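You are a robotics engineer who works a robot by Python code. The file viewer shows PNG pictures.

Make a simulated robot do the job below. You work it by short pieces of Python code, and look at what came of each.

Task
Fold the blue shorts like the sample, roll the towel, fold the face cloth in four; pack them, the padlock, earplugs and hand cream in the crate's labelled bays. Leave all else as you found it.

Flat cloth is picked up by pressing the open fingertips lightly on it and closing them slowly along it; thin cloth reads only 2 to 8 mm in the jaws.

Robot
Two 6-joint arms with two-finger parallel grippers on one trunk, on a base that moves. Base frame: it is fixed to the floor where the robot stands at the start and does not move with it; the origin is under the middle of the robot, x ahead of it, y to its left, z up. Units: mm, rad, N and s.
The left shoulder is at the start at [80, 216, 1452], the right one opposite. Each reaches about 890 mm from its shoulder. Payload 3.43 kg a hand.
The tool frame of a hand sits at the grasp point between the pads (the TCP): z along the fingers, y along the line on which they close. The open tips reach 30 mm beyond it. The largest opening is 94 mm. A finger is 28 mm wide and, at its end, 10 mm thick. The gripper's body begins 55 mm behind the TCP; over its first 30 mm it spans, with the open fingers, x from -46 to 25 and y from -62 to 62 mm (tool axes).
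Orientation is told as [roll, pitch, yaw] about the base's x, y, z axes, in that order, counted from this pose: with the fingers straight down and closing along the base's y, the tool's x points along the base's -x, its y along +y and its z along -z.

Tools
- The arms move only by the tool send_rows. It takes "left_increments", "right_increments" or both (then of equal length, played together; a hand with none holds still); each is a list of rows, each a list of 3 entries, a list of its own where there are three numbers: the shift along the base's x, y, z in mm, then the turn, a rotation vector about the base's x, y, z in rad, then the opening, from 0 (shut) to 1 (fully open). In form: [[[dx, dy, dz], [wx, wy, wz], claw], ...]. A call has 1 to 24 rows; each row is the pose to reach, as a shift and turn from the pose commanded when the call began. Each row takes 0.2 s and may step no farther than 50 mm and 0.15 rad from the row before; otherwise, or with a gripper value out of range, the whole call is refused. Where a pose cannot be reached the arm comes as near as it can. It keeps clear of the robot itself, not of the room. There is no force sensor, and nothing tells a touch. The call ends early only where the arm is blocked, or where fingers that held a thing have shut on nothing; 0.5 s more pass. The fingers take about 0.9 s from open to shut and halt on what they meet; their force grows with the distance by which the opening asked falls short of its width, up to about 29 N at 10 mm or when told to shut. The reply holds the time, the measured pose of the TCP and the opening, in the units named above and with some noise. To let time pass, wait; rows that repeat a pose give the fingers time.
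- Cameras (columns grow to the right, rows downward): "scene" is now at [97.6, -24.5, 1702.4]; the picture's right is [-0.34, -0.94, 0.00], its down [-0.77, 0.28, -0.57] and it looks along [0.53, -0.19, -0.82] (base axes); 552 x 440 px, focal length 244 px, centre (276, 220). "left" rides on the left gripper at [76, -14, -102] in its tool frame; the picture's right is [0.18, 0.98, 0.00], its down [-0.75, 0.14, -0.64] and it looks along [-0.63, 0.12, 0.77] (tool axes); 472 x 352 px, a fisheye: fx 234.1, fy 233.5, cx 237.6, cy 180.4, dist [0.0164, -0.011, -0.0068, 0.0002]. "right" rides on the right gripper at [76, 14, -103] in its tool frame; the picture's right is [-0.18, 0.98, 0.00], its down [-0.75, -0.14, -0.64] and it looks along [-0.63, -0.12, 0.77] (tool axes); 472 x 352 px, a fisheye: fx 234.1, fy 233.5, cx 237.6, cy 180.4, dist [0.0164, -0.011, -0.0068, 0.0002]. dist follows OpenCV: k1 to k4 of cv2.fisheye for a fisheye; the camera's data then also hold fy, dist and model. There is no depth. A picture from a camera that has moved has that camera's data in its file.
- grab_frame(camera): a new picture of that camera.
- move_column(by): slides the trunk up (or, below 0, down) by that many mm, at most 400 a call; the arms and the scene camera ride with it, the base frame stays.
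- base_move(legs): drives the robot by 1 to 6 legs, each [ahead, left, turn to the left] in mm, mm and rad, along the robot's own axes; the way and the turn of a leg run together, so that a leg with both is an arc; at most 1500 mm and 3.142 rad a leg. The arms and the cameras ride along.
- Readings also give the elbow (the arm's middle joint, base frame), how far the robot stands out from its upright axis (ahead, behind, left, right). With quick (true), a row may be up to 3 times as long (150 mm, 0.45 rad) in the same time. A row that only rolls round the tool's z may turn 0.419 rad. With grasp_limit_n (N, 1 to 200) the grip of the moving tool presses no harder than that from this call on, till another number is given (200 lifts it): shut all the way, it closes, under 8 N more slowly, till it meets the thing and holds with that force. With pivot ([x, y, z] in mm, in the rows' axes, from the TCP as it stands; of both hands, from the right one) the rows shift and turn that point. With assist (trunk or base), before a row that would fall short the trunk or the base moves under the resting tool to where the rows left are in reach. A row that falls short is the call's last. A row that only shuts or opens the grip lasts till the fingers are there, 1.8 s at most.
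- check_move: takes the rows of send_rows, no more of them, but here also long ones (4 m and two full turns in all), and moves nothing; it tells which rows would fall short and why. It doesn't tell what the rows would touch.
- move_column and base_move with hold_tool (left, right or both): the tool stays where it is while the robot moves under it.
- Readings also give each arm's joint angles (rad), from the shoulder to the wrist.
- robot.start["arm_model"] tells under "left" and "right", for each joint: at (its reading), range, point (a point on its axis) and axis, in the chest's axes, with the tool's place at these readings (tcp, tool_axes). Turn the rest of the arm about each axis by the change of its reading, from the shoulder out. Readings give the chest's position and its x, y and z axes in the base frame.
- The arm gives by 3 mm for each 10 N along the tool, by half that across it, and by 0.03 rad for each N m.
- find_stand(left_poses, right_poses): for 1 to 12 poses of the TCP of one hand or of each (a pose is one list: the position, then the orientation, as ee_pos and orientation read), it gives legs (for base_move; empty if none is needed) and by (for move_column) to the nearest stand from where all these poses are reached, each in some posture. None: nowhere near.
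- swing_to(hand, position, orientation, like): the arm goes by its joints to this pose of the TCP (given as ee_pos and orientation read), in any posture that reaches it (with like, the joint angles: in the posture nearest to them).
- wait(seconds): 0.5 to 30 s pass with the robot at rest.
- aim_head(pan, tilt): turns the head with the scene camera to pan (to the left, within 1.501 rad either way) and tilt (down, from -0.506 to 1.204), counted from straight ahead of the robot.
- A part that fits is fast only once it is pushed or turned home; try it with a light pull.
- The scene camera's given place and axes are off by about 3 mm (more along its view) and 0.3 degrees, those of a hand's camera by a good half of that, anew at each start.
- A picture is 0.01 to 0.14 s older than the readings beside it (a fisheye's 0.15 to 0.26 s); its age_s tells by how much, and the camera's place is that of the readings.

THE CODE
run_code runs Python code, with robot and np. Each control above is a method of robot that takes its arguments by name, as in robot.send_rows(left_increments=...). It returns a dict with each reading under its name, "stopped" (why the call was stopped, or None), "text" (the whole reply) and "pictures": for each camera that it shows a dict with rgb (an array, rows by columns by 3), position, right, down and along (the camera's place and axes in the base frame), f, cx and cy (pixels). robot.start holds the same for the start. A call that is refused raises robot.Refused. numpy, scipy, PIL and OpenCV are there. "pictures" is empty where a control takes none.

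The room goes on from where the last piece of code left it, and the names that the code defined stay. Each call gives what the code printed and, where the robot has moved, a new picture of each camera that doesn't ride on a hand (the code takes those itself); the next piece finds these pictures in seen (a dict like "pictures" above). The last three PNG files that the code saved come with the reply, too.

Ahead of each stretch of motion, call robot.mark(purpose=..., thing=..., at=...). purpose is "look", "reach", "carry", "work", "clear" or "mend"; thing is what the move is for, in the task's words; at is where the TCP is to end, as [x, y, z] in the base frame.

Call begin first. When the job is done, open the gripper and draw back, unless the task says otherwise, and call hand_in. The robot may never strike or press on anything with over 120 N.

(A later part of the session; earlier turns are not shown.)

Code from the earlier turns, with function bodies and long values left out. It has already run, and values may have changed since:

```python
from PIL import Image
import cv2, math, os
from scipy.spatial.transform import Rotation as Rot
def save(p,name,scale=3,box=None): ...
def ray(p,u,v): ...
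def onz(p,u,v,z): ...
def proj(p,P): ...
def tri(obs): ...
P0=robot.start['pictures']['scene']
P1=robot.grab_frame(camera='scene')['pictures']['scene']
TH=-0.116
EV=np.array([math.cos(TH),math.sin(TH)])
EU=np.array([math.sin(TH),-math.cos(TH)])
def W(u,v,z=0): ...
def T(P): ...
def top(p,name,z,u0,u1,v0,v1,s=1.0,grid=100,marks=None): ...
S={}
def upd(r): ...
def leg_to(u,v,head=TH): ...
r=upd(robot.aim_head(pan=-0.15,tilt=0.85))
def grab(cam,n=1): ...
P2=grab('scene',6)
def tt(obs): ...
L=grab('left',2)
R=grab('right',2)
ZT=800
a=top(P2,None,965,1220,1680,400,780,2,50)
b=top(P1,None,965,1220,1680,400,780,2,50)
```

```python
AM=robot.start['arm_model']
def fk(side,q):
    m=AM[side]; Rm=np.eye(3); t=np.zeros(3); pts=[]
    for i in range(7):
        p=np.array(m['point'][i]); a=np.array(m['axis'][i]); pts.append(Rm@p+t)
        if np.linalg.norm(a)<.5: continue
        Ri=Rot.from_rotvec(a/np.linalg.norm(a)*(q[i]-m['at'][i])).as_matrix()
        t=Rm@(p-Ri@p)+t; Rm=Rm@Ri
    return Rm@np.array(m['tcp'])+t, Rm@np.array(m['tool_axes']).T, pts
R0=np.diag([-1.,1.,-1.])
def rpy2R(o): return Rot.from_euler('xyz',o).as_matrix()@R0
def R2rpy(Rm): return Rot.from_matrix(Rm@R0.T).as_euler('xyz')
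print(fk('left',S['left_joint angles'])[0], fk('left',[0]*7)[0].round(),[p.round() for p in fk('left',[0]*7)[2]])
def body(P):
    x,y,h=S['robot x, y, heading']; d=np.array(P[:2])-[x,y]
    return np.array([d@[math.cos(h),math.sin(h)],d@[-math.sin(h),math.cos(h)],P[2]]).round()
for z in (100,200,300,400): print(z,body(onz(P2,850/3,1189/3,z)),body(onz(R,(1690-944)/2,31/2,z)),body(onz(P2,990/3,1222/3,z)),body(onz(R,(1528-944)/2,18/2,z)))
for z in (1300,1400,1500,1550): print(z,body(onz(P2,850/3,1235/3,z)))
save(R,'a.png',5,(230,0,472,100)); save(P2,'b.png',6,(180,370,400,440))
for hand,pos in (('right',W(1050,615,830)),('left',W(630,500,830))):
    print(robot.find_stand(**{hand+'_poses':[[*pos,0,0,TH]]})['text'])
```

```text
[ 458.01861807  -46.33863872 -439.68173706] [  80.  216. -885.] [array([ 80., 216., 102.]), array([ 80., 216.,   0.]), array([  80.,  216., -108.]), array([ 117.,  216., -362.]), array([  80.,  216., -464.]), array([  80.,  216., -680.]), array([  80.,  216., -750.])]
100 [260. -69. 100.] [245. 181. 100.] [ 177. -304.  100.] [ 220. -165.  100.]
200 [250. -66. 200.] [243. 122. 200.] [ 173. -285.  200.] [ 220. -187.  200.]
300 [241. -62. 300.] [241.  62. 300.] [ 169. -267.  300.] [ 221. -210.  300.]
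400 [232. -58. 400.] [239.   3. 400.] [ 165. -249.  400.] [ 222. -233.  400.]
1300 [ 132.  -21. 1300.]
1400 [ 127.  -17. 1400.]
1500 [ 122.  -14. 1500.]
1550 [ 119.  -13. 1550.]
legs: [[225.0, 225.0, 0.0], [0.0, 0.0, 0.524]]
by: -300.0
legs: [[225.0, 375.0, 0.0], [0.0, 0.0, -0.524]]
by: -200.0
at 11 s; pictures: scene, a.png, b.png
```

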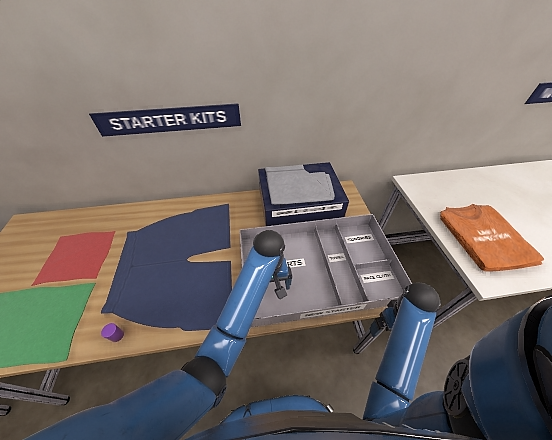

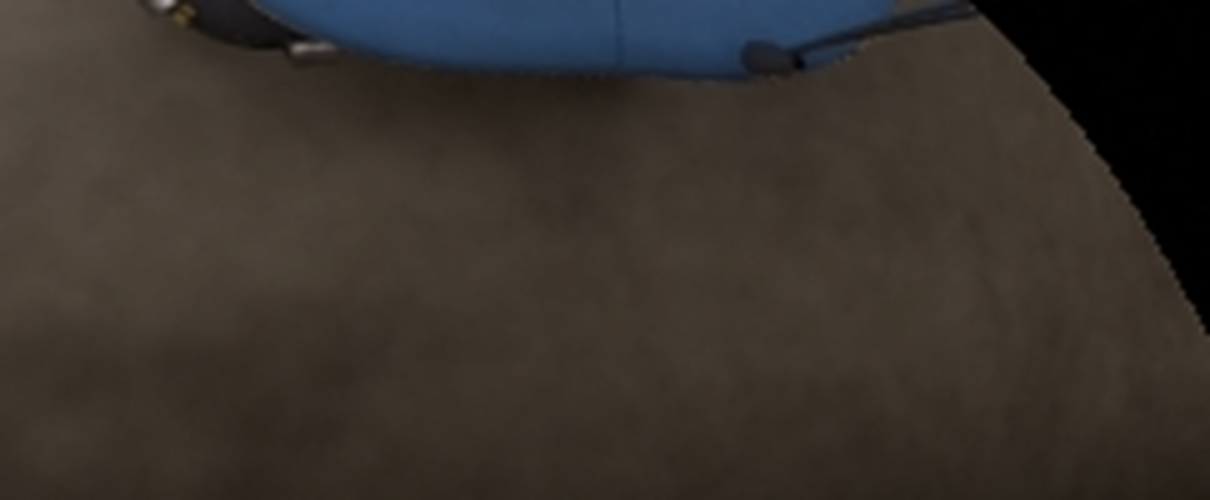

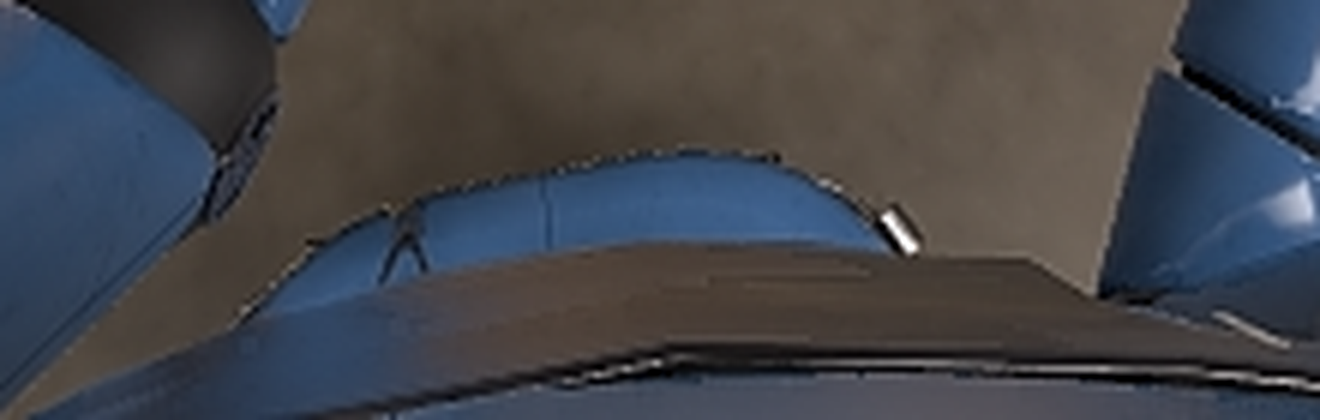

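```python
from scipy.optimize import least_squares
EU3=np.array([*EU,0]);EV3=np.array([*EV,0]);EZ=np.array([0,0,1.])
def TR(yaw=0,fwd=0,side=0):
    """tool rotation, degrees: yaw about z from robot-forward; fwd: tips lean to +v; side: tips lean to +u"""
    Rz=Rot.from_rotvec(EZ*(TH+math.radians(yaw))).as_matrix()
    w=math.radians(fwd)*EU3-math.radians(side)*EV3
    return Rot.from_rotvec(w).as_matrix()@Rz@R0
print(TR(0,30)[:,2]@EV3,TR(0,0,30)[:,2]@EU3)
IDX=[0,1,3,4,5,6]
def ik(side,pos,Rm,stand,q0=None):
    u,v,h,zc=stand
    C=Rot.from_rotvec(EZ*(TH+h)).as_matrix(); c=W(u,v,zc)
    pl=C.T@(np.array(pos)-c); Rl=C.T@Rm
    rg=np.array(AM[side]['range'])[IDX]
    q0=np.array(q0 if q0 is not None else [0,0.3,0,1.4,0,-1.6,0],float)
    def f(x):
        q=np.zeros(7);q[IDX]=x; p,Rr,_=fk(side,q)
        return np.concatenate([p-pl,200*Rot.from_matrix(Rr@Rl.T).as_rotvec()])
    s=least_squares(f,np.clip(q0[IDX],rg[:,0]+1e-3,rg[:,1]-1e-3),bounds=(rg[:,0],rg[:,1]),max_nfev=60)
    q=np.zeros(7);q[IDX]=s.x; pts=fk(side,q)[2]
    return q,float(np.linalg.norm(s.fun)),T(C@pts[3]+c)
def tip2tcp(u,v,z,Rm): return W(u,v,z)-30*Rm[:,2]
for zc in (1200,1250,1300):
  for sv in (-200,):
    print('trunk',zc,sv)
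    for (v,z,f) in [(630,802,30),(630,802,35),(560,900,35),(450,990,35),(327,1020,35),(200,990,35),(100,910,30),(25,815,30),(25,815,20)]:
        Rm=TR(0,f); q,e,el=ik('right',tip2tcp(1055,v,z,Rm),Rm,(845,sv,0,zc)); print('  R',v,z,f,round(e),q.round(2),el.round())
    for (v,z,f) in [(515,802,10),(515,802,15),(450,890,20),(327,950,25),(200,890,20),(140,815,15)]:
        Rm=TR(0,f); q,e,el=ik('left',tip2tcp(635,v,z,Rm),Rm,(845,sv,0,zc)); print('  L',v,z,f,round(e),q.round(2),el.round())
```

```text
0.4999999999999999 0.4999999999999999
trunk 1200 -200
  R 630 802 30 0 [-0.01  0.93  0.    0.73 -0.   -1.14  0.01] [1058.  193. 1014.]
  R 630 802 35 0 [-0.01  0.85  0.    0.86 -0.01 -1.1   0.01] [1058.  176.  988.]
  R 560 900 35 0 [-0.01  0.7   0.    1.46 -0.01 -1.55  0.01] [1058.  141.  946.]
  R 450 990 35 0 [-0.01  0.62  0.    1.98 -0.01 -2.    0.01] [1057.  122.  928.]
  R 327 1020 35 49 [-0.02  0.35  0.    2.48 -0.01 -2.01  0.01] [1058.   37.  872.]
  R 200 990 35 100 [-0.07  0.12  0.    2.57 -0.09 -2.01  0.01] [1055.  -39.  845.]
  R 100 910 30 123 [-0.33 -0.2   0.    2.57 -0.37 -2.01  0.17] [1072. -152.  838.]
  R 25 815 30 74 [ 0.66 -1.15  0.    2.57  0.56 -0.88 -0.91] [ 867. -370. 1019.]
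  R 25 815 20 90 [-0.33 -0.6   0.    2.57 -0.19 -1.77  0.3 ] [1118. -286.  881.]
  L 515 802 10 0 [-0.01  0.78  0.    1.11 -0.   -1.72  0.01] [632. 161. 969.]
  L 515 802 15 0 [-0.01  0.71  0.    1.23 -0.   -1.68  0.01] [632. 144. 950.]
  L 450 890 20 0 [-0.01  0.59  0.    1.73 -0.   -1.98  0.01] [632. 113. 920.]
  L 327 950 25 45 [-0.02  0.28  0.    2.35 -0.01 -2.01  0.01] [632.  16. 862.]
  L 200 890 20 46 [-0.03 -0.07  0.    2.57 -0.01 -2.01  0.02] [ 629. -110.  836.]
  L 140 815 15 19 [-0.03 -0.27  0.    2.57 -0.01 -2.01  0.02] [ 627. -180.  841.]
trunk 1250 -200
  R 630 802 30 0 [-0.01  0.98  0.    0.47 -0.01 -0.93  0.01] [1058.  202. 1079.]
  R 630 802 35 0 [-0.01  0.86  0.    0.67 -0.01 -0.92  0.01] [1058.  179. 1043.]
  R 560 900 35 0 [-0.01  0.64  0.    1.4  -0.01 -1.43  0.01] [1058.  126.  981.]
  R 450 990 35 0 [-0.01  0.52  0.    1.96 -0.01 -1.87  0.01] [1058.   92.  954.]
  R 327 1020 35 24 [-0.02  0.28  0.    2.44 -0.01 -2.01  0.01] [1058.   17.  913.]
  R 200 990 35 70 [-0.04  0.04  0.    2.57 -0.04 -2.01  0.02] [1058.  -70.  889.]
  R 100 910 30 92 [-0.13 -0.25  0.    2.57 -0.11 -2.01  0.08] [1067. -174.  890.]
  R 25 815 30 31 [-0.39 -1.05  0.    2.57 -0.27 -0.97  0.48] [1174. -394. 1038.]
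  R 25 815 20 43 [-0.12 -0.84  0.    2.57 -0.05 -1.35  0.12] [1090. -365.  982.]
  L 515 802 10 0 [-0.01  0.76  0.    1.   -0.   -1.58  0.01] [ 632.  155. 1012.]
  L 515 802 15 0 [-0.01  0.68  0.    1.12 -0.   -1.54  0.01] [632. 137. 992.]
  L 450 890 20 0 [-0.01  0.52  0.    1.68 -0.   -1.85  0.01] [632.  91. 954.]
  L 327 950 25 20 [-0.02  0.24  0.    2.28 -0.01 -2.01  0.01] [631.   3. 907.]
  L 200 890 20 14 [-0.02 -0.13  0.    2.54 -0.01 -2.01  0.02] [ 629. -130.  886.]
  L 140 815 15 0 [-0.03 -0.34  0.    2.5  -0.01 -1.9   0.03] [ 627. -205.  896.]
trunk 1300 -200
  R 630 802 30 12 [-0.01  1.03  0.    0.22 -0.01 -0.69  0.01] [1058.  209. 1144.]
  R 630 802 35 3 [-0.01  1.01  0.    0.22 -0.01 -0.61  0.01] [1058.  206. 1138.]
  R 560 900 35 0 [-0.01  0.6   0.    1.32 -0.01 -1.3   0.01] [1058.  114. 1021.]
  R 450 990 35 0 [-0.01  0.43  0.    1.92 -0.01 -1.74  0.01] [1058.   63.  986.]
  R 327 1020 35 0 [-0.02  0.24  0.    2.38 -0.01 -2.    0.01] [1.058e+03 1.000e+00 9.570e+02]
  R 200 990 35 43 [-0.03 -0.04  0.    2.57 -0.03 -2.01  0.02] [1060.  -99.  937.]
  R 100 910 30 54 [-0.09 -0.63  0.    2.57 -0.06 -1.4   0.08] [1076. -303.  985.]
  R 25 815 30 0 [-0.19 -1.01  0.    2.52 -0.12 -1.    0.23] [1116. -401. 1075.]
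  R 25 815 20 0 [-0.08 -0.88  0.    2.55 -0.03 -1.33  0.09] [1082. -374. 1040.]
  L 515 802 10 0 [-0.01  0.76  0.    0.84 -0.   -1.42  0.01] [ 632.  156. 1062.]
  L 515 802 15 0 [-0.01  0.67  0.    0.98 -0.   -1.39  0.01] [ 632.  135. 1040.]
  L 450 890 20 0 [-0.01  0.46  0.    1.61 -0.   -1.72  0.01] [631.  73. 991.]
  L 327 950 25 0 [-0.02  0.2   0.    2.21 -0.01 -1.97  0.01] [631. -13. 952.]
  L 200 890 20 0 [-0.02 -0.18  0.    2.44 -0.01 -1.91  0.02] [ 629. -149.  937.]
  L 140 815 15 0 [-0.03 -0.4   0.    2.37 -0.01 -1.71  0.03] [ 626. -228.  952.]
at 11 s; pictures: none, as the robot has not moved
```

```python
from scipy.interpolate import PchipInterpolator
CMD={}
def sync(hands=('left','right')):
    for h in hands:
        o=CMD[h][2] if h in CMD else min(1,S[h+'_width']/94)
        CMD[h]=(np.array(S[h+'_ee_pos'],float),rpy2R(S[h+'_orientation']),o)
def tip(h):
    return T(np.array(S[h+'_ee_pos'])+30*rpy2R(S[h+'_orientation'])[:,2]).round(1)
def ctip(h): return T(CMD[h][0]+30*CMD[h][1][:,2]).round(1)
def wp(u,v,z,Rm,mm=None):
    """waypoint from the finger tips' place in the table frame; opening in mm"""
    return (tip2tcp(u,v,z,Rm),Rm,None if mm is None else min(1,mm/94))
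def stand():
    x,y,h=S['robot x, y, heading']; c=T(S['chest position']); return (c[0],c[1],h-TH,c[2])
def plan(paths,vmax=44,wmax=0.13,ease=True,nmin=1):
    K=len(next(iter(paths.values()))); data={}
    seg=np.full(K,1e-3)
    for h,w in paths.items():
        assert len(w)==K
        w=[CMD[h]]+list(w); o=[]
        for x in w: o.append(x[2] if x[2] is not None else o[-1])
        P=np.array([x[0] for x in w]); RV=np.array([Rot.from_matrix(x[1]@CMD[h][1].T).as_rotvec() for x in w])
        data[h]=np.hstack([P-CMD[h][0],RV,np.array(o)[:,None]])
        seg=np.maximum(seg,np.maximum(np.linalg.norm(np.diff(P,axis=0),axis=1)/vmax,np.linalg.norm(np.diff(RV,axis=0),axis=1)/wmax))
    s=np.concatenate([[0],np.cumsum(seg)])
    n=max(nmin,int(math.ceil(s[-1]))+(1 if ease else 0))
    while True:
        w=np.ones(n)
        if ease and n>=3: w[0]=.55;w[-1]=.45
        t=np.cumsum(w)/w.sum()*s[-1]
        out={h:PchipInterpolator(s,d,axis=0)(t) for h,d in data.items()}
        ok=True
        for h,d in out.items():
            dd=np.diff(np.vstack([np.zeros(7),d]),axis=0)
            if np.linalg.norm(dd[:,:3],axis=1).max()>49 or np.linalg.norm(dd[:,3:6],axis=1).max()>0.147: ok=False
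        if ok: break
        n+=1
    return {h:[(CMD[h][0]+x[:3],Rot.from_rotvec(x[3:6]).as_matrix()@CMD[h][1],float(np.clip(x[6],0,1))) for x in d] for h,d in out.items()}
def torows(h,poses):
    return [[[float(a) for a in p-CMD[h][0]],[float(a) for a in Rot.from_matrix(Rm@CMD[h][1].T).as_rotvec()],float(o)] for p,Rm,o in poses]
def simcheck(pl,st=None,verbose=False):
    st=st or stand(); worst={}
    for h,ps in pl.items():
        q=S[h+'_joint angles']; es=[];zs=[];dq=[]
        for p,Rm,o in ps:
            qn,e,el=ik(h,p,Rm,st,q); dq.append(np.abs(qn-np.array(q)).max()); q=qn; es.append(round(e)); zs.append(el[2])
            if verbose: print(h,T(p).round(),q.round(2),round(e),el.round())
        print(h,'rows',len(ps),'ik err',es,'min elbow z',round(min(zs)),'max dq',round(max(dq),2),'end q',q.round(2))
def play(pl,**kw):
    n=len(next(iter(pl.values())))
    for i in range(0,n,24):
        r=upd(robot.send_rows(**{h+'_increments':torows(h,ps[i:i+24]) for h,ps in pl.items()},**kw))
        for h,ps in pl.items(): CMD[h]=ps[min(n,i+24)-1]
        if r['stopped']:
            print('STOPPED',r['stopped']); print(r['text']); sync(list(pl)); break
    for h in pl: print(h,'tip',tip(h),'cmd',ctip(h),'w',S[h+'_width'],'t',S['time'])
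    return r
def go(left=None,right=None,vmax=44,wmax=0.13,nmin=1,dry=False,ease=True,**kw):
    paths={h:w for h,w in (('left',left),('right',right)) if w}
    pl=plan(paths,vmax,wmax,ease,nmin)
    if dry: simcheck(pl); return pl
    return play(pl,**kw)
def drive(u,v,head=TH,**kw):
    r=upd(robot.base_move(legs=[leg_to(u,v,head)],**kw)); sync(); print('base',r['stopped'],np.round(stand(),3),'t',S['time']); return r
def column(by,**kw):
    r=upd(robot.move_column(by=by,**kw)); sync(); print('col',r['stopped'],np.round(stand(),3),tip('left'),tip('right'),'t',S['time']); return r
def mark(purpose,thing,u,v,z): robot.mark(purpose=purpose,thing=thing,at=[float(a) for a in W(u,v,z)])
sync()
mark('reach','blue shorts',1055,615,828)
drive(845,-207)
print(S['stands out'],tip('left'),tip('right'))
pl=go(left=[wp(700,400,1040,TR(0,12),70),wp(640,455,1085,TR(0,22),60)],right=[wp(1150,330,1010,TR(0,20),70),wp(1055,555,1090,TR(0,34),60)],dry=True)
```

```text
base None [ 8.42358e+02 -1.97835e+02 -4.00000e-03  1.45130e+03] t 13.7
[520.0, 410.0, 360.0, 450.0] [891.3 259.5 980.2] [1239.6   99.1  905. ]
left rows 14 ik err [0, 0, 0, 0, 0, 0, 0, 0, 0, 0, 0, 0, 0, 0] min elbow z 1121 max dq 0.1 end q [-0.02  0.49  0.    1.7  -0.01 -1.8   0.02]
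right rows 14 ik err [0, 0, 0, 0, 0, 0, 0, 0, 0, 0, 0, 0, 0, 0] min elbow z 1087 max dq 0.12 end q [-0.01  0.62  0.    1.4  -0.   -1.43  0.01]
at 14 s; pictures: scene
```

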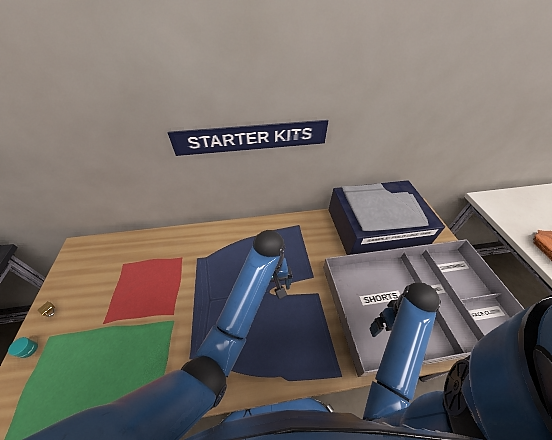

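```python
P3=seen['scene']
play(pl)
upd(robot.aim_head(pan=0,tilt=1.05))
L1=grab('left');R1=grab('right');P4=grab('scene',3)
column(-190)
L2=grab('left');R2=grab('right');P5=grab('scene',3)
def duo(a,b,name,s=2): Image.fromarray(np.hstack([a['rgb'],b['rgb']])).resize((int(944*s),int(352*s)),Image.LANCZOS).save(name)
duo(L1,R1,'a.png');duo(L2,R2,'b.png');save(P4,'c.png')
```

```text
left tip [ 643.3  453.4 1085.6] cmd [ 640.  455. 1085.] w 61.4 t 17.0
right tip [1057.5  553.3 1089.5] cmd [1055.  555. 1090.] w 60.1 t 17.0
col None [ 8.47058e+02 -2.01012e+02 -4.00000e-03  1.26210e+03] [643.4 452.9 896.1] [1057.8  552.7  900.4] t 21.0
at 21 s; pictures: scene, a.png, b.png, c.png
```

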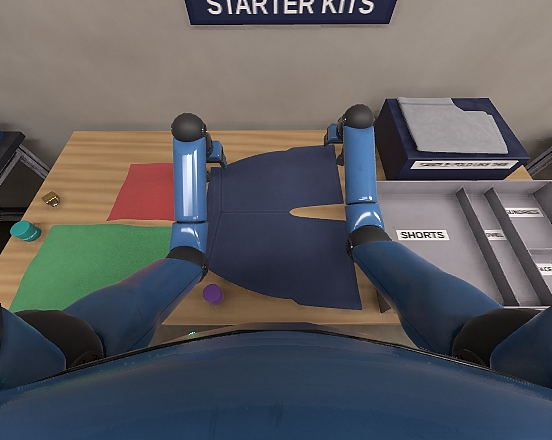

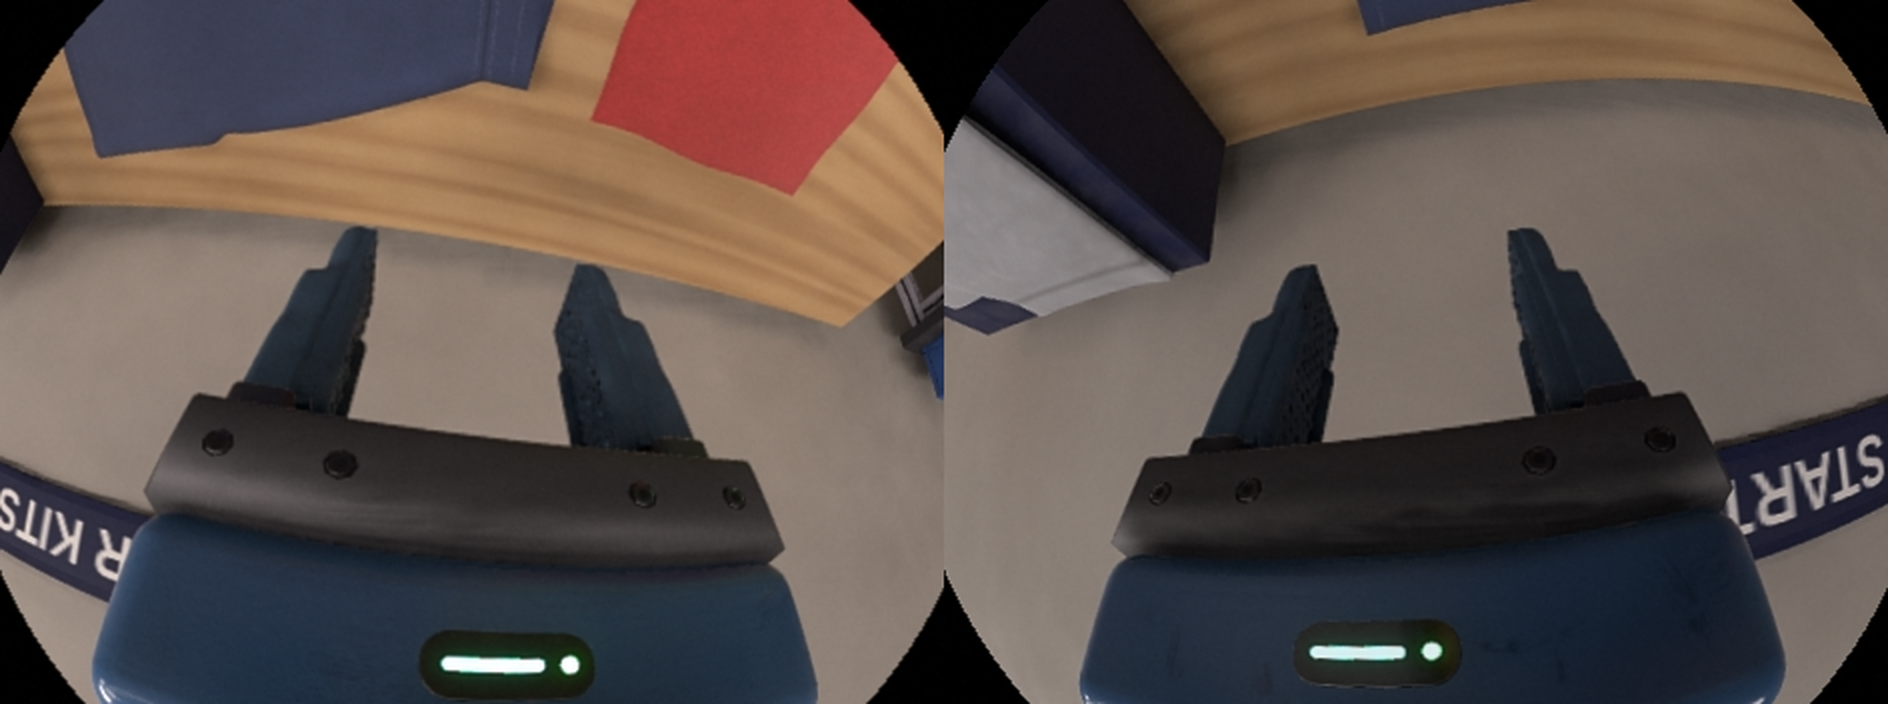

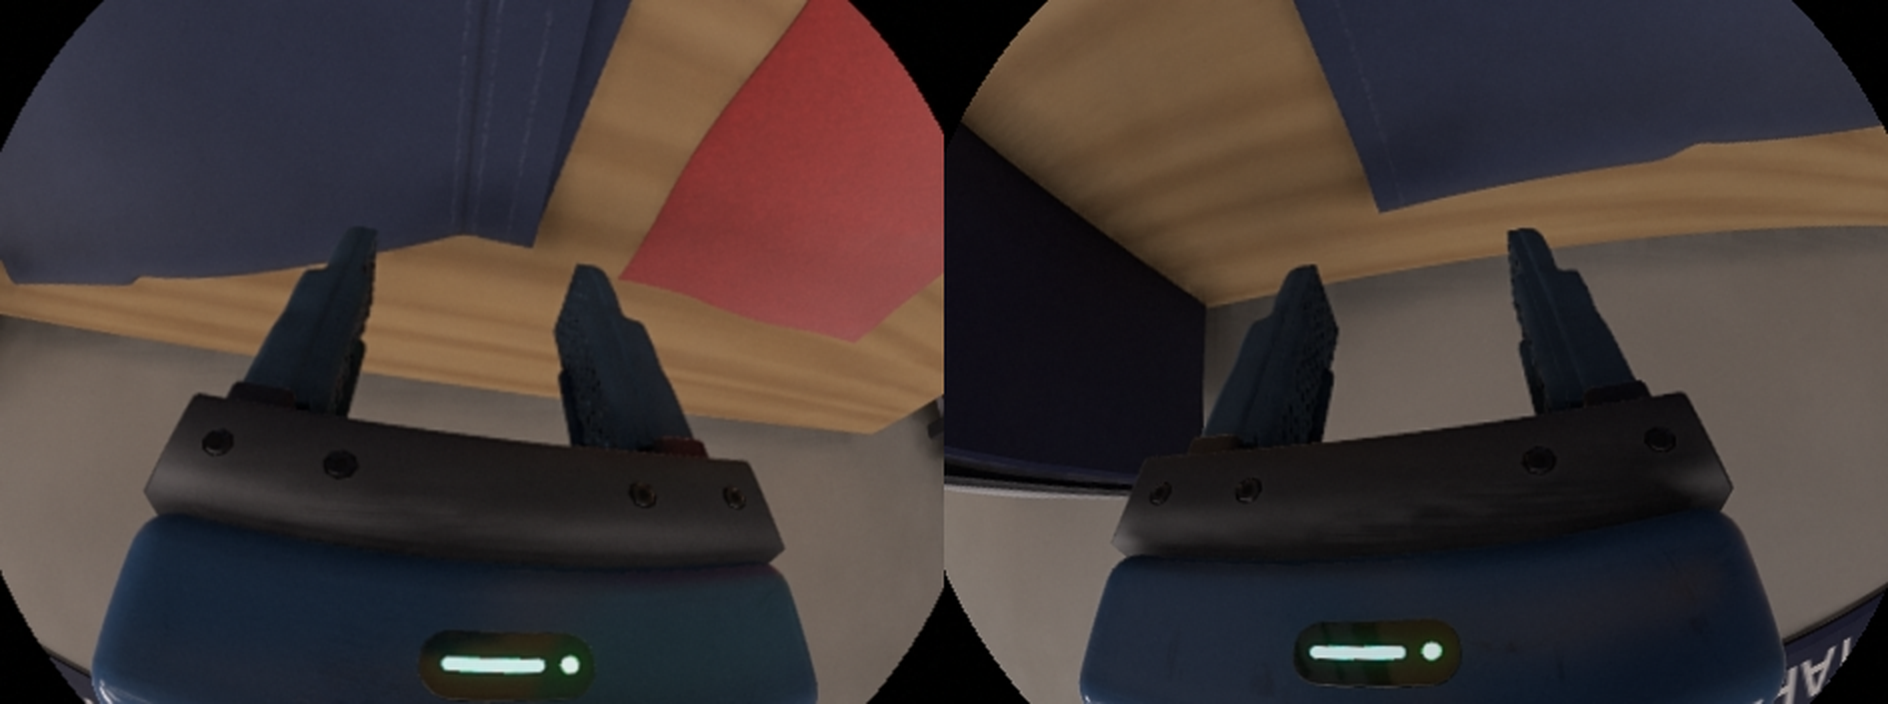

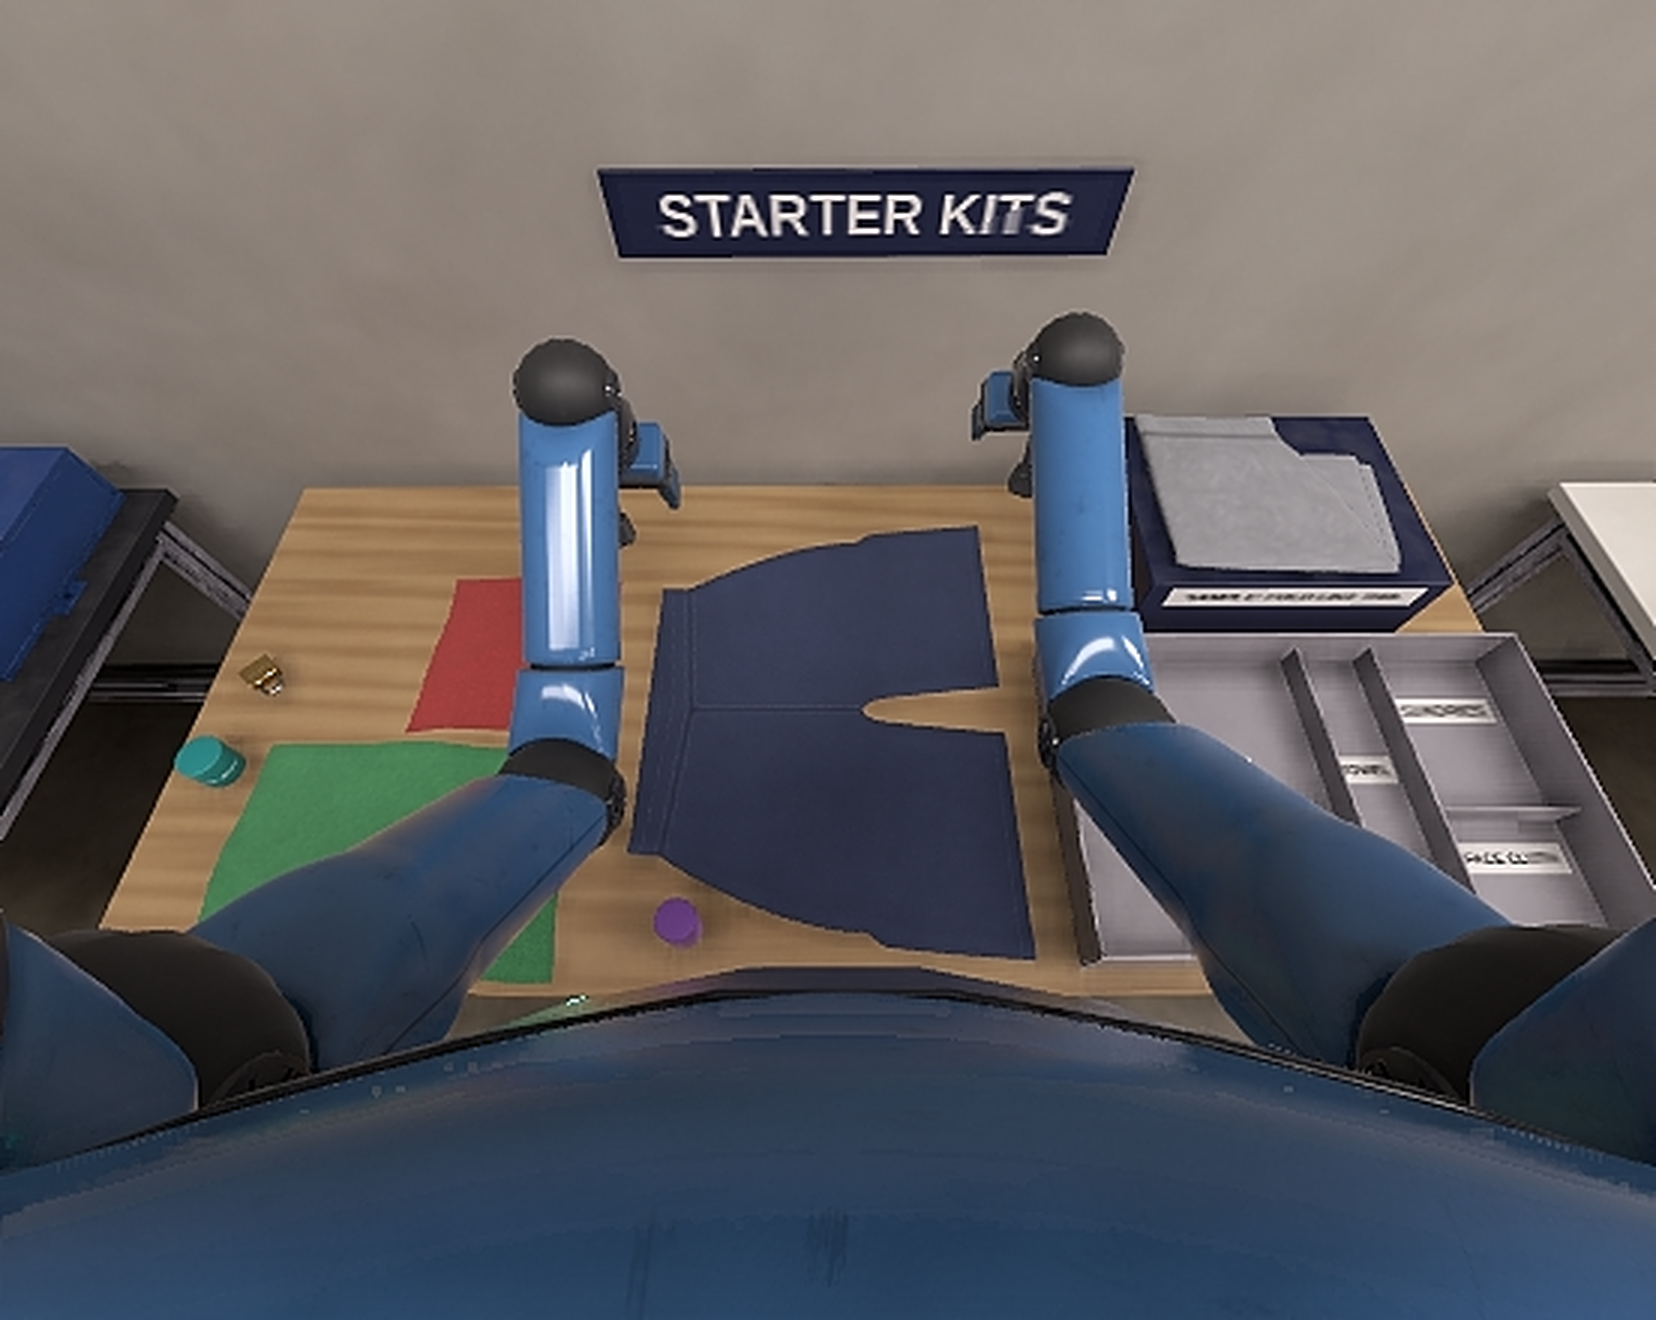

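```python
def c2(x,y,right=False): return ((x-(944 if right else 0))/2-0.5,y/2-0.5)
print('waist corner',tt([(L1,*c2(528,90)),(L2,*c2(531,247))]))
print('waist notch',tt([(L1,*c2(484,82)),(L2,*c2(462,235))]))
print('red BR',tt([(L1,*c2(592,120)),(L2,*c2(619,277))]))
print('red BL',tt([(L1,*c2(793,196)),(L2,*c2(855,343))]))
print('hem corner',tt([(R1,*c2(1369,35,1)),(R2,*c2(1381,212,1))]),tt([(R1,*c2(1369,35,1)),(R2,*c2(1381,212,1)),(L1,*c2(100,157)),(L2,*c2(15,284))]))
print('box foot',tt([(R1,*c2(1226,145,1)),(R2,*c2(1206,305,1)),(L1,*c2(43,205))]))
print('table BL',tt([(L1,*c2(841,327)),(L2,*c2(873,434))]))
a=top(L2,None,803,540,800,380,600,3.5,20); b=top(R2,None,803,900,1160,500,720,3.5,20)
Image.fromarray(np.hstack([a,b])).save('a.png')
top(P5,'b.png',803,450,1250,-50,750,1.5,50);
save(P5,'c.png',8,(370,85,552,185))
```

```text
waist corner (array([603.5, 527.1, 803.6]), array([0.2, 0.2]))
waist notch (array([642.8, 528.7, 802.1]), array([1.3, 1.3]))
red BR (array([537.9, 546.2, 796.1]), array([0.3, 0.3]))
red BL (array([289.6, 548.7, 800.1]), array([0.5, 0.5]))
hem corner (array([1083.4,  642.3,  805.5]), array([0.6, 0.6])) (array([1082.9,  638.4,  809.2]), array([1.5, 0.9, 1.5, 2.2]))
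box foot (array([1258.1,  726.8,  802. ]), array([1.1, 3.7, 3.9]))
table BL (array([-1.000e-01,  7.334e+02,  8.009e+02]), array([1.9, 1.9]))
at 21 s; pictures: a.png, b.png, c.png
```

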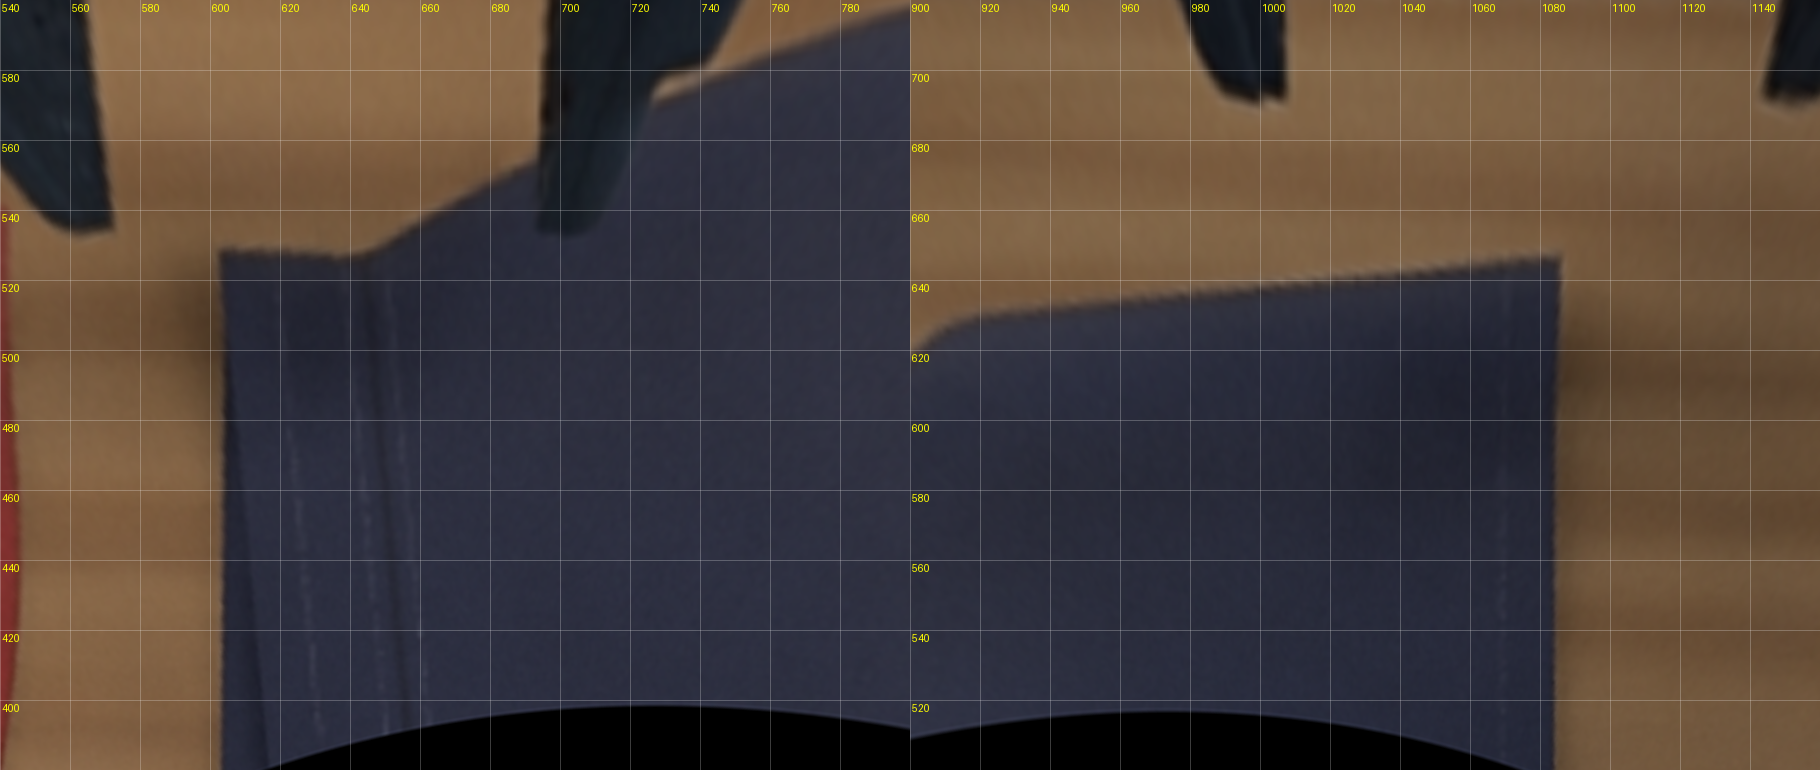

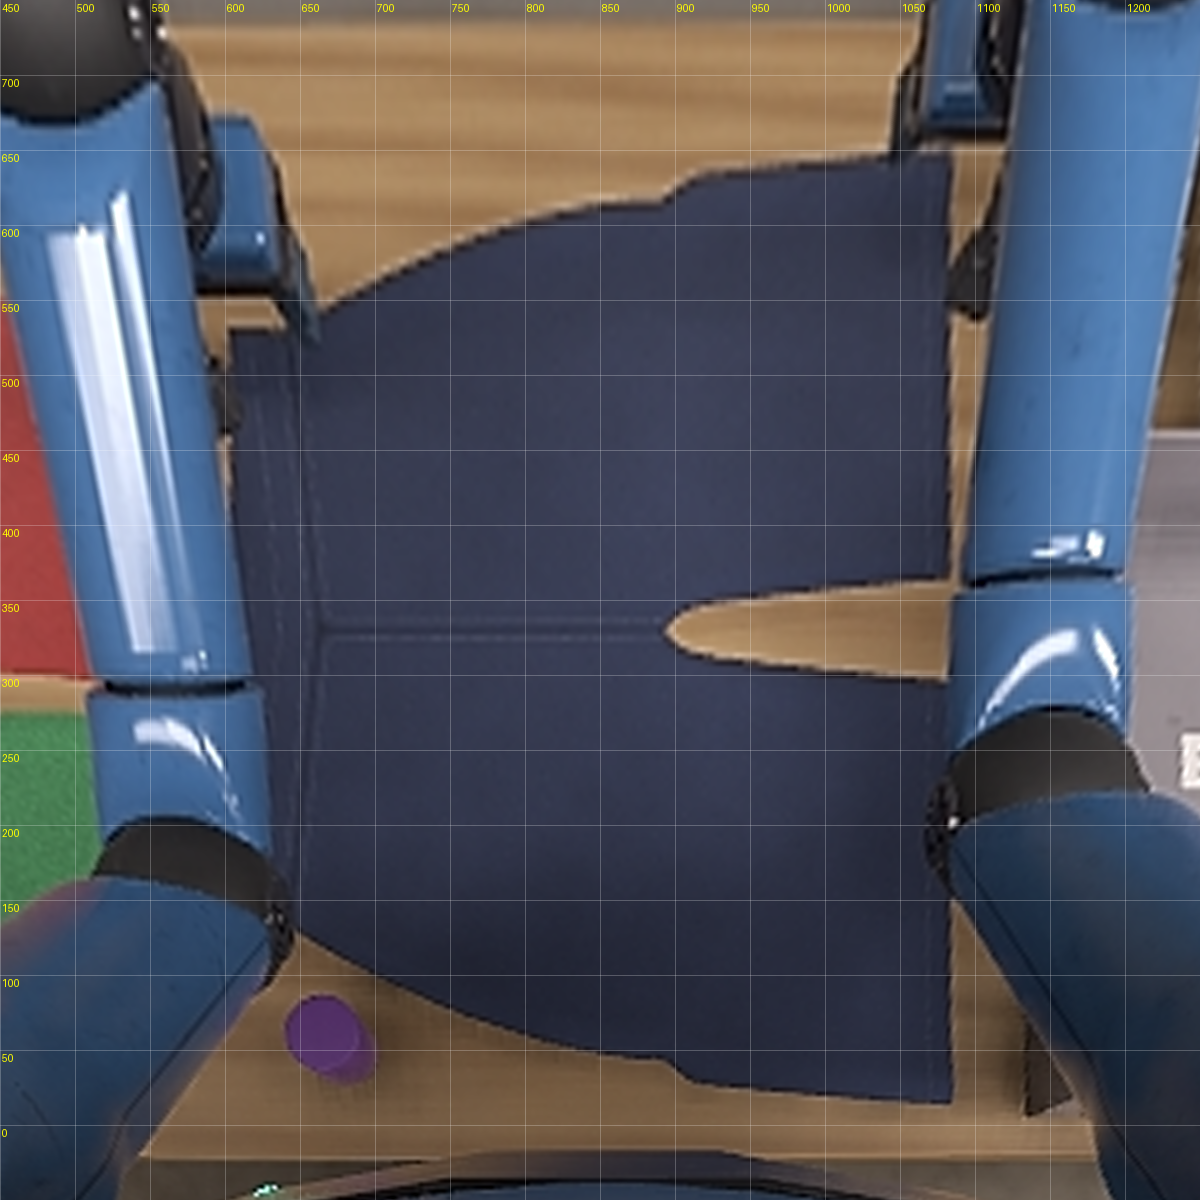

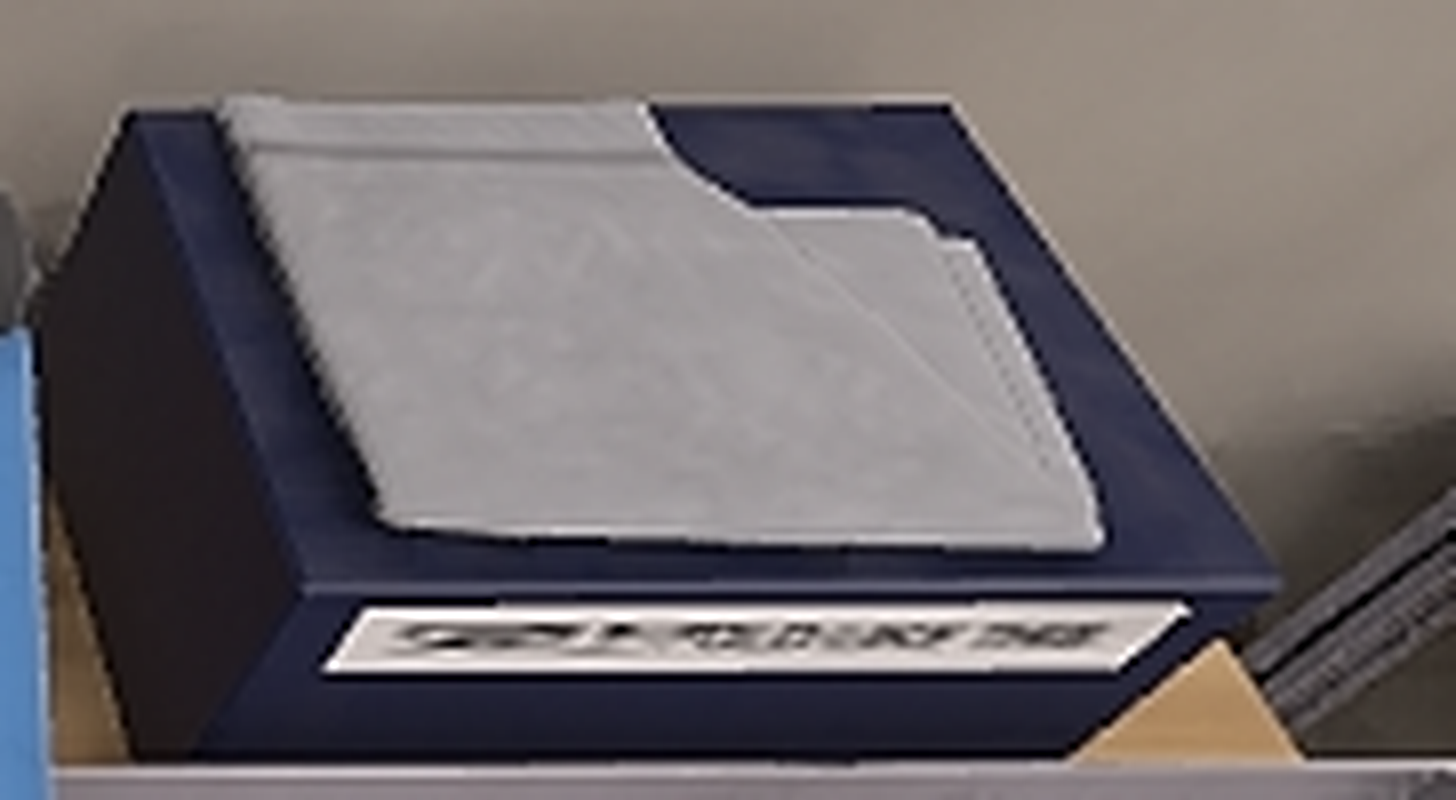

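```python
def toolpt(p,h,u,v,y,pose):
    o,d=ray(p,u,v); Rm=pose[1]; o=Rm.T@(o-pose[0]); d=Rm.T@d; return (o+d*(y-o[1])/d[1]).round(1)
pose=(np.array(S['left_ee_pos']),rpy2R(S['left_orientation']))
for pt in [(578,266),(556,330),(565,370)]: print(toolpt(L2,'left',*c2(*pt),30.7,pose))
for pt in [(377,229),(372,290)]: print(toolpt(L2,'left',*c2(*pt),-30.7,pose))
def cwp(u,v,z,Rm,mm=None,hw=13):
    """waypoint given by the lowest corner line of the finger tips"""
    x=Rm[:,0]; s=-np.sign(x[2]) if abs(x[2])>0.02 else 0
    return (W(u,v,z)-s*hw*x-30*Rm[:,2],Rm,None if mm is None else min(1,mm/94))
def low(h,cmd=False,hw=13):
    p,Rm=(CMD[h][0],CMD[h][1]) if cmd else (np.array(S[h+'_ee_pos']),rpy2R(S[h+'_orientation']))
    x=Rm[:,0]; s=-np.sign(x[2]) if abs(x[2])>0.02 else 0
    return T(p+30*Rm[:,2]+s*hw*x).round(1)
RL=TR(0,14);RR=TR(0,32)
pl=go(left=[cwp(642,503,830,RL,52),cwp(642,508,801,RL,52)],right=[cwp(1044,616,830,RR,52),cwp(1044,624,801,RR,52)],vmax=25,dry=True)
```

```text
[14.8 30.7 28.4]
[-10.8  30.7  27.9]
[-10.8  30.7   6.7]
[ 24.  -30.7  10.8]
[  4.7 -30.7  10.8]
left rows 7 ik err [0, 0, 0, 0, 0, 0, 0] min elbow z 969 max dq 0.14 end q [-0.01  0.71  0.    1.04 -0.   -1.5   0.02]
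right rows 7 ik err [0, 0, 0, 0, 0, 0, 0] min elbow z 998 max dq 0.2 end q [-0.03  1.02  0.    0.35 -0.02 -0.82  0.04]
at 21 s; pictures: none, as the robot has not moved
```

```python
play(pl)
def st():
    for h in('left','right'): print(h,'low',low(h),'cmd',low(h,True),'w',S[h+'_width'],'q',S[h+'_joint angles'])
st()
L3=grab('left');R3=grab('right');duo(L3,R3,'a.png')
```

```text
left tip [642.3 520.3 806.3] cmd [642.  520.6 804.1] w 52.1 t 23.4
right tip [1043.8  635.3  809.8] cmd [1044.   635.   807.9] w 51.2 t 23.4
left low [642.3 507.8 803.1] cmd [642. 508. 801.] w 52.1 q [-0.016, 0.71, 0.0, 1.045, -0.005, -1.506, 0.017]
right low [1043.9  624.2  802.9] cmd [1044.  624.  801.] w 51.2 q [-0.031, 1.025, 0.0, 0.353, -0.016, -0.822, 0.031]
at 23 s; pictures: scene, a.png
```

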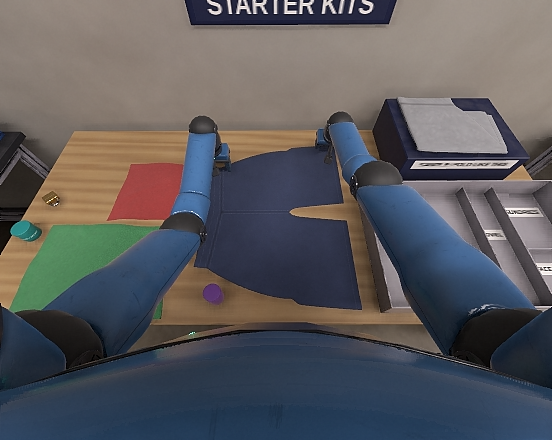

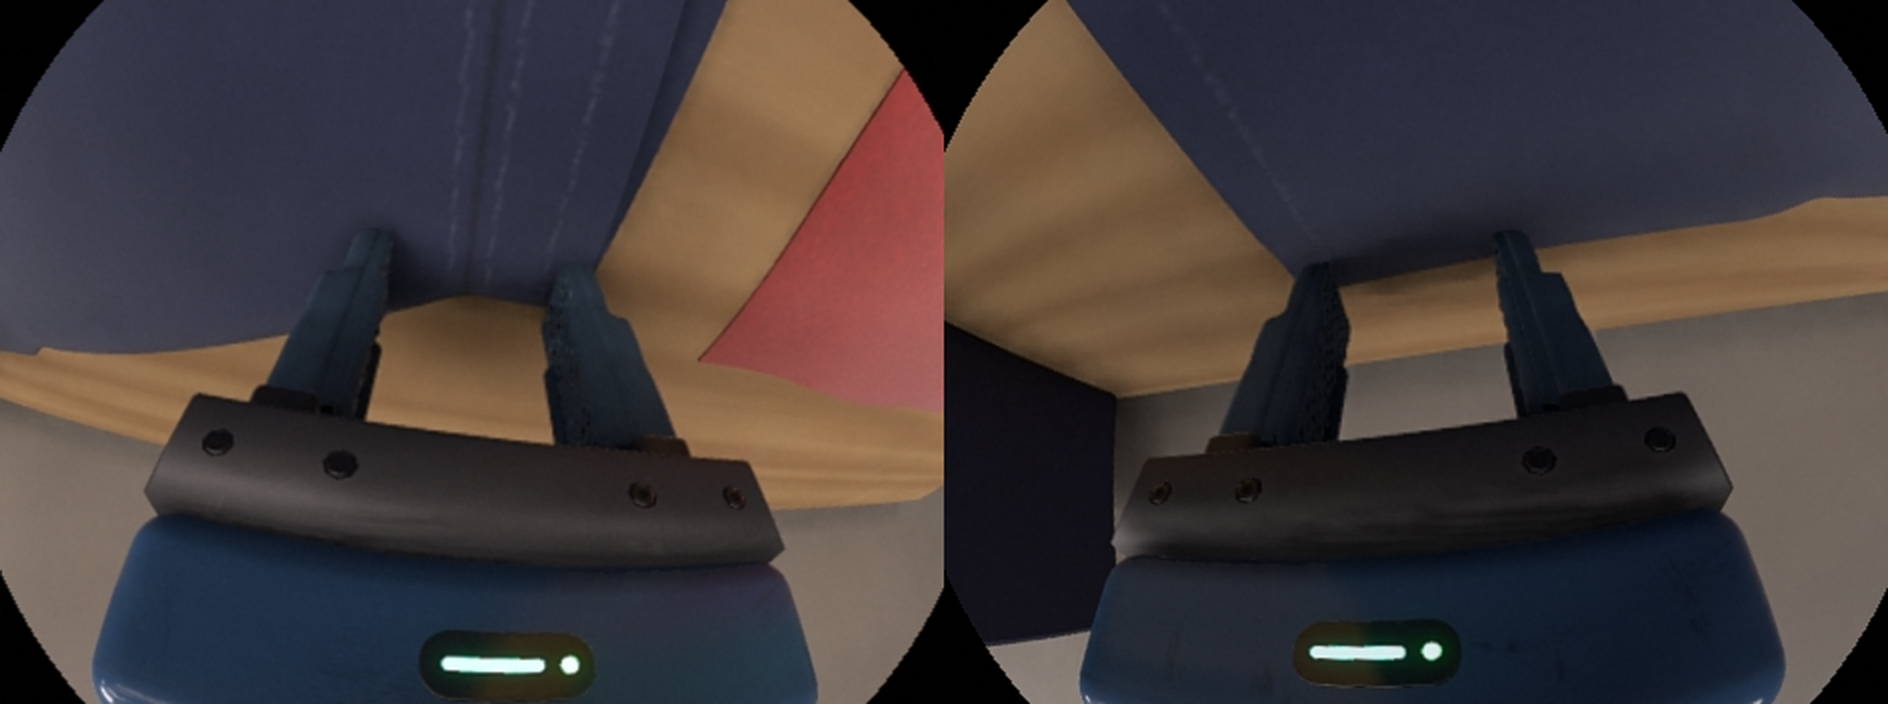

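```python
def pinch(shifts,n=7,hold=3,**kw):
    """shifts: hand -> (du,dv,dz) made while the fingers close"""
    pl={}
    for h,d in shifts.items():
        p,Rm,o=CMD[h]; D=d[0]*EU3+d[1]*EV3+d[2]*EZ
        pl[h]=[(p+D*(i/n),Rm,o*(1-i/n)) for i in range(1,n+1)]+[(p+D,Rm,0.0)]*hold
    return play(pl,**kw)
pinch({'left':(20,0,0),'right':(-20,0,0)})
st()
L3=grab('left');R3=grab('right');duo(L3,R3,'a.png')
```

```text
left tip [661.7 520.3 806.8] cmd [662.  520.6 804.1] w 8.9 t 25.5
right tip [1024.5  635.7  809.9] cmd [1024.   635.   807.9] w 4.6 t 25.5
left low [661.7 507.7 803.6] cmd [662. 508. 801.] w 8.9 q [-0.049, 0.717, 0.0, 1.033, -0.012, -1.506, 0.051]
right low [1024.6  624.7  803. ] cmd [1024.  624.  801.] w 4.6 q [-0.065, 1.054, 0.0, 0.293, -0.047, -0.789, 0.08]
at 26 s; pictures: scene, a.png
```

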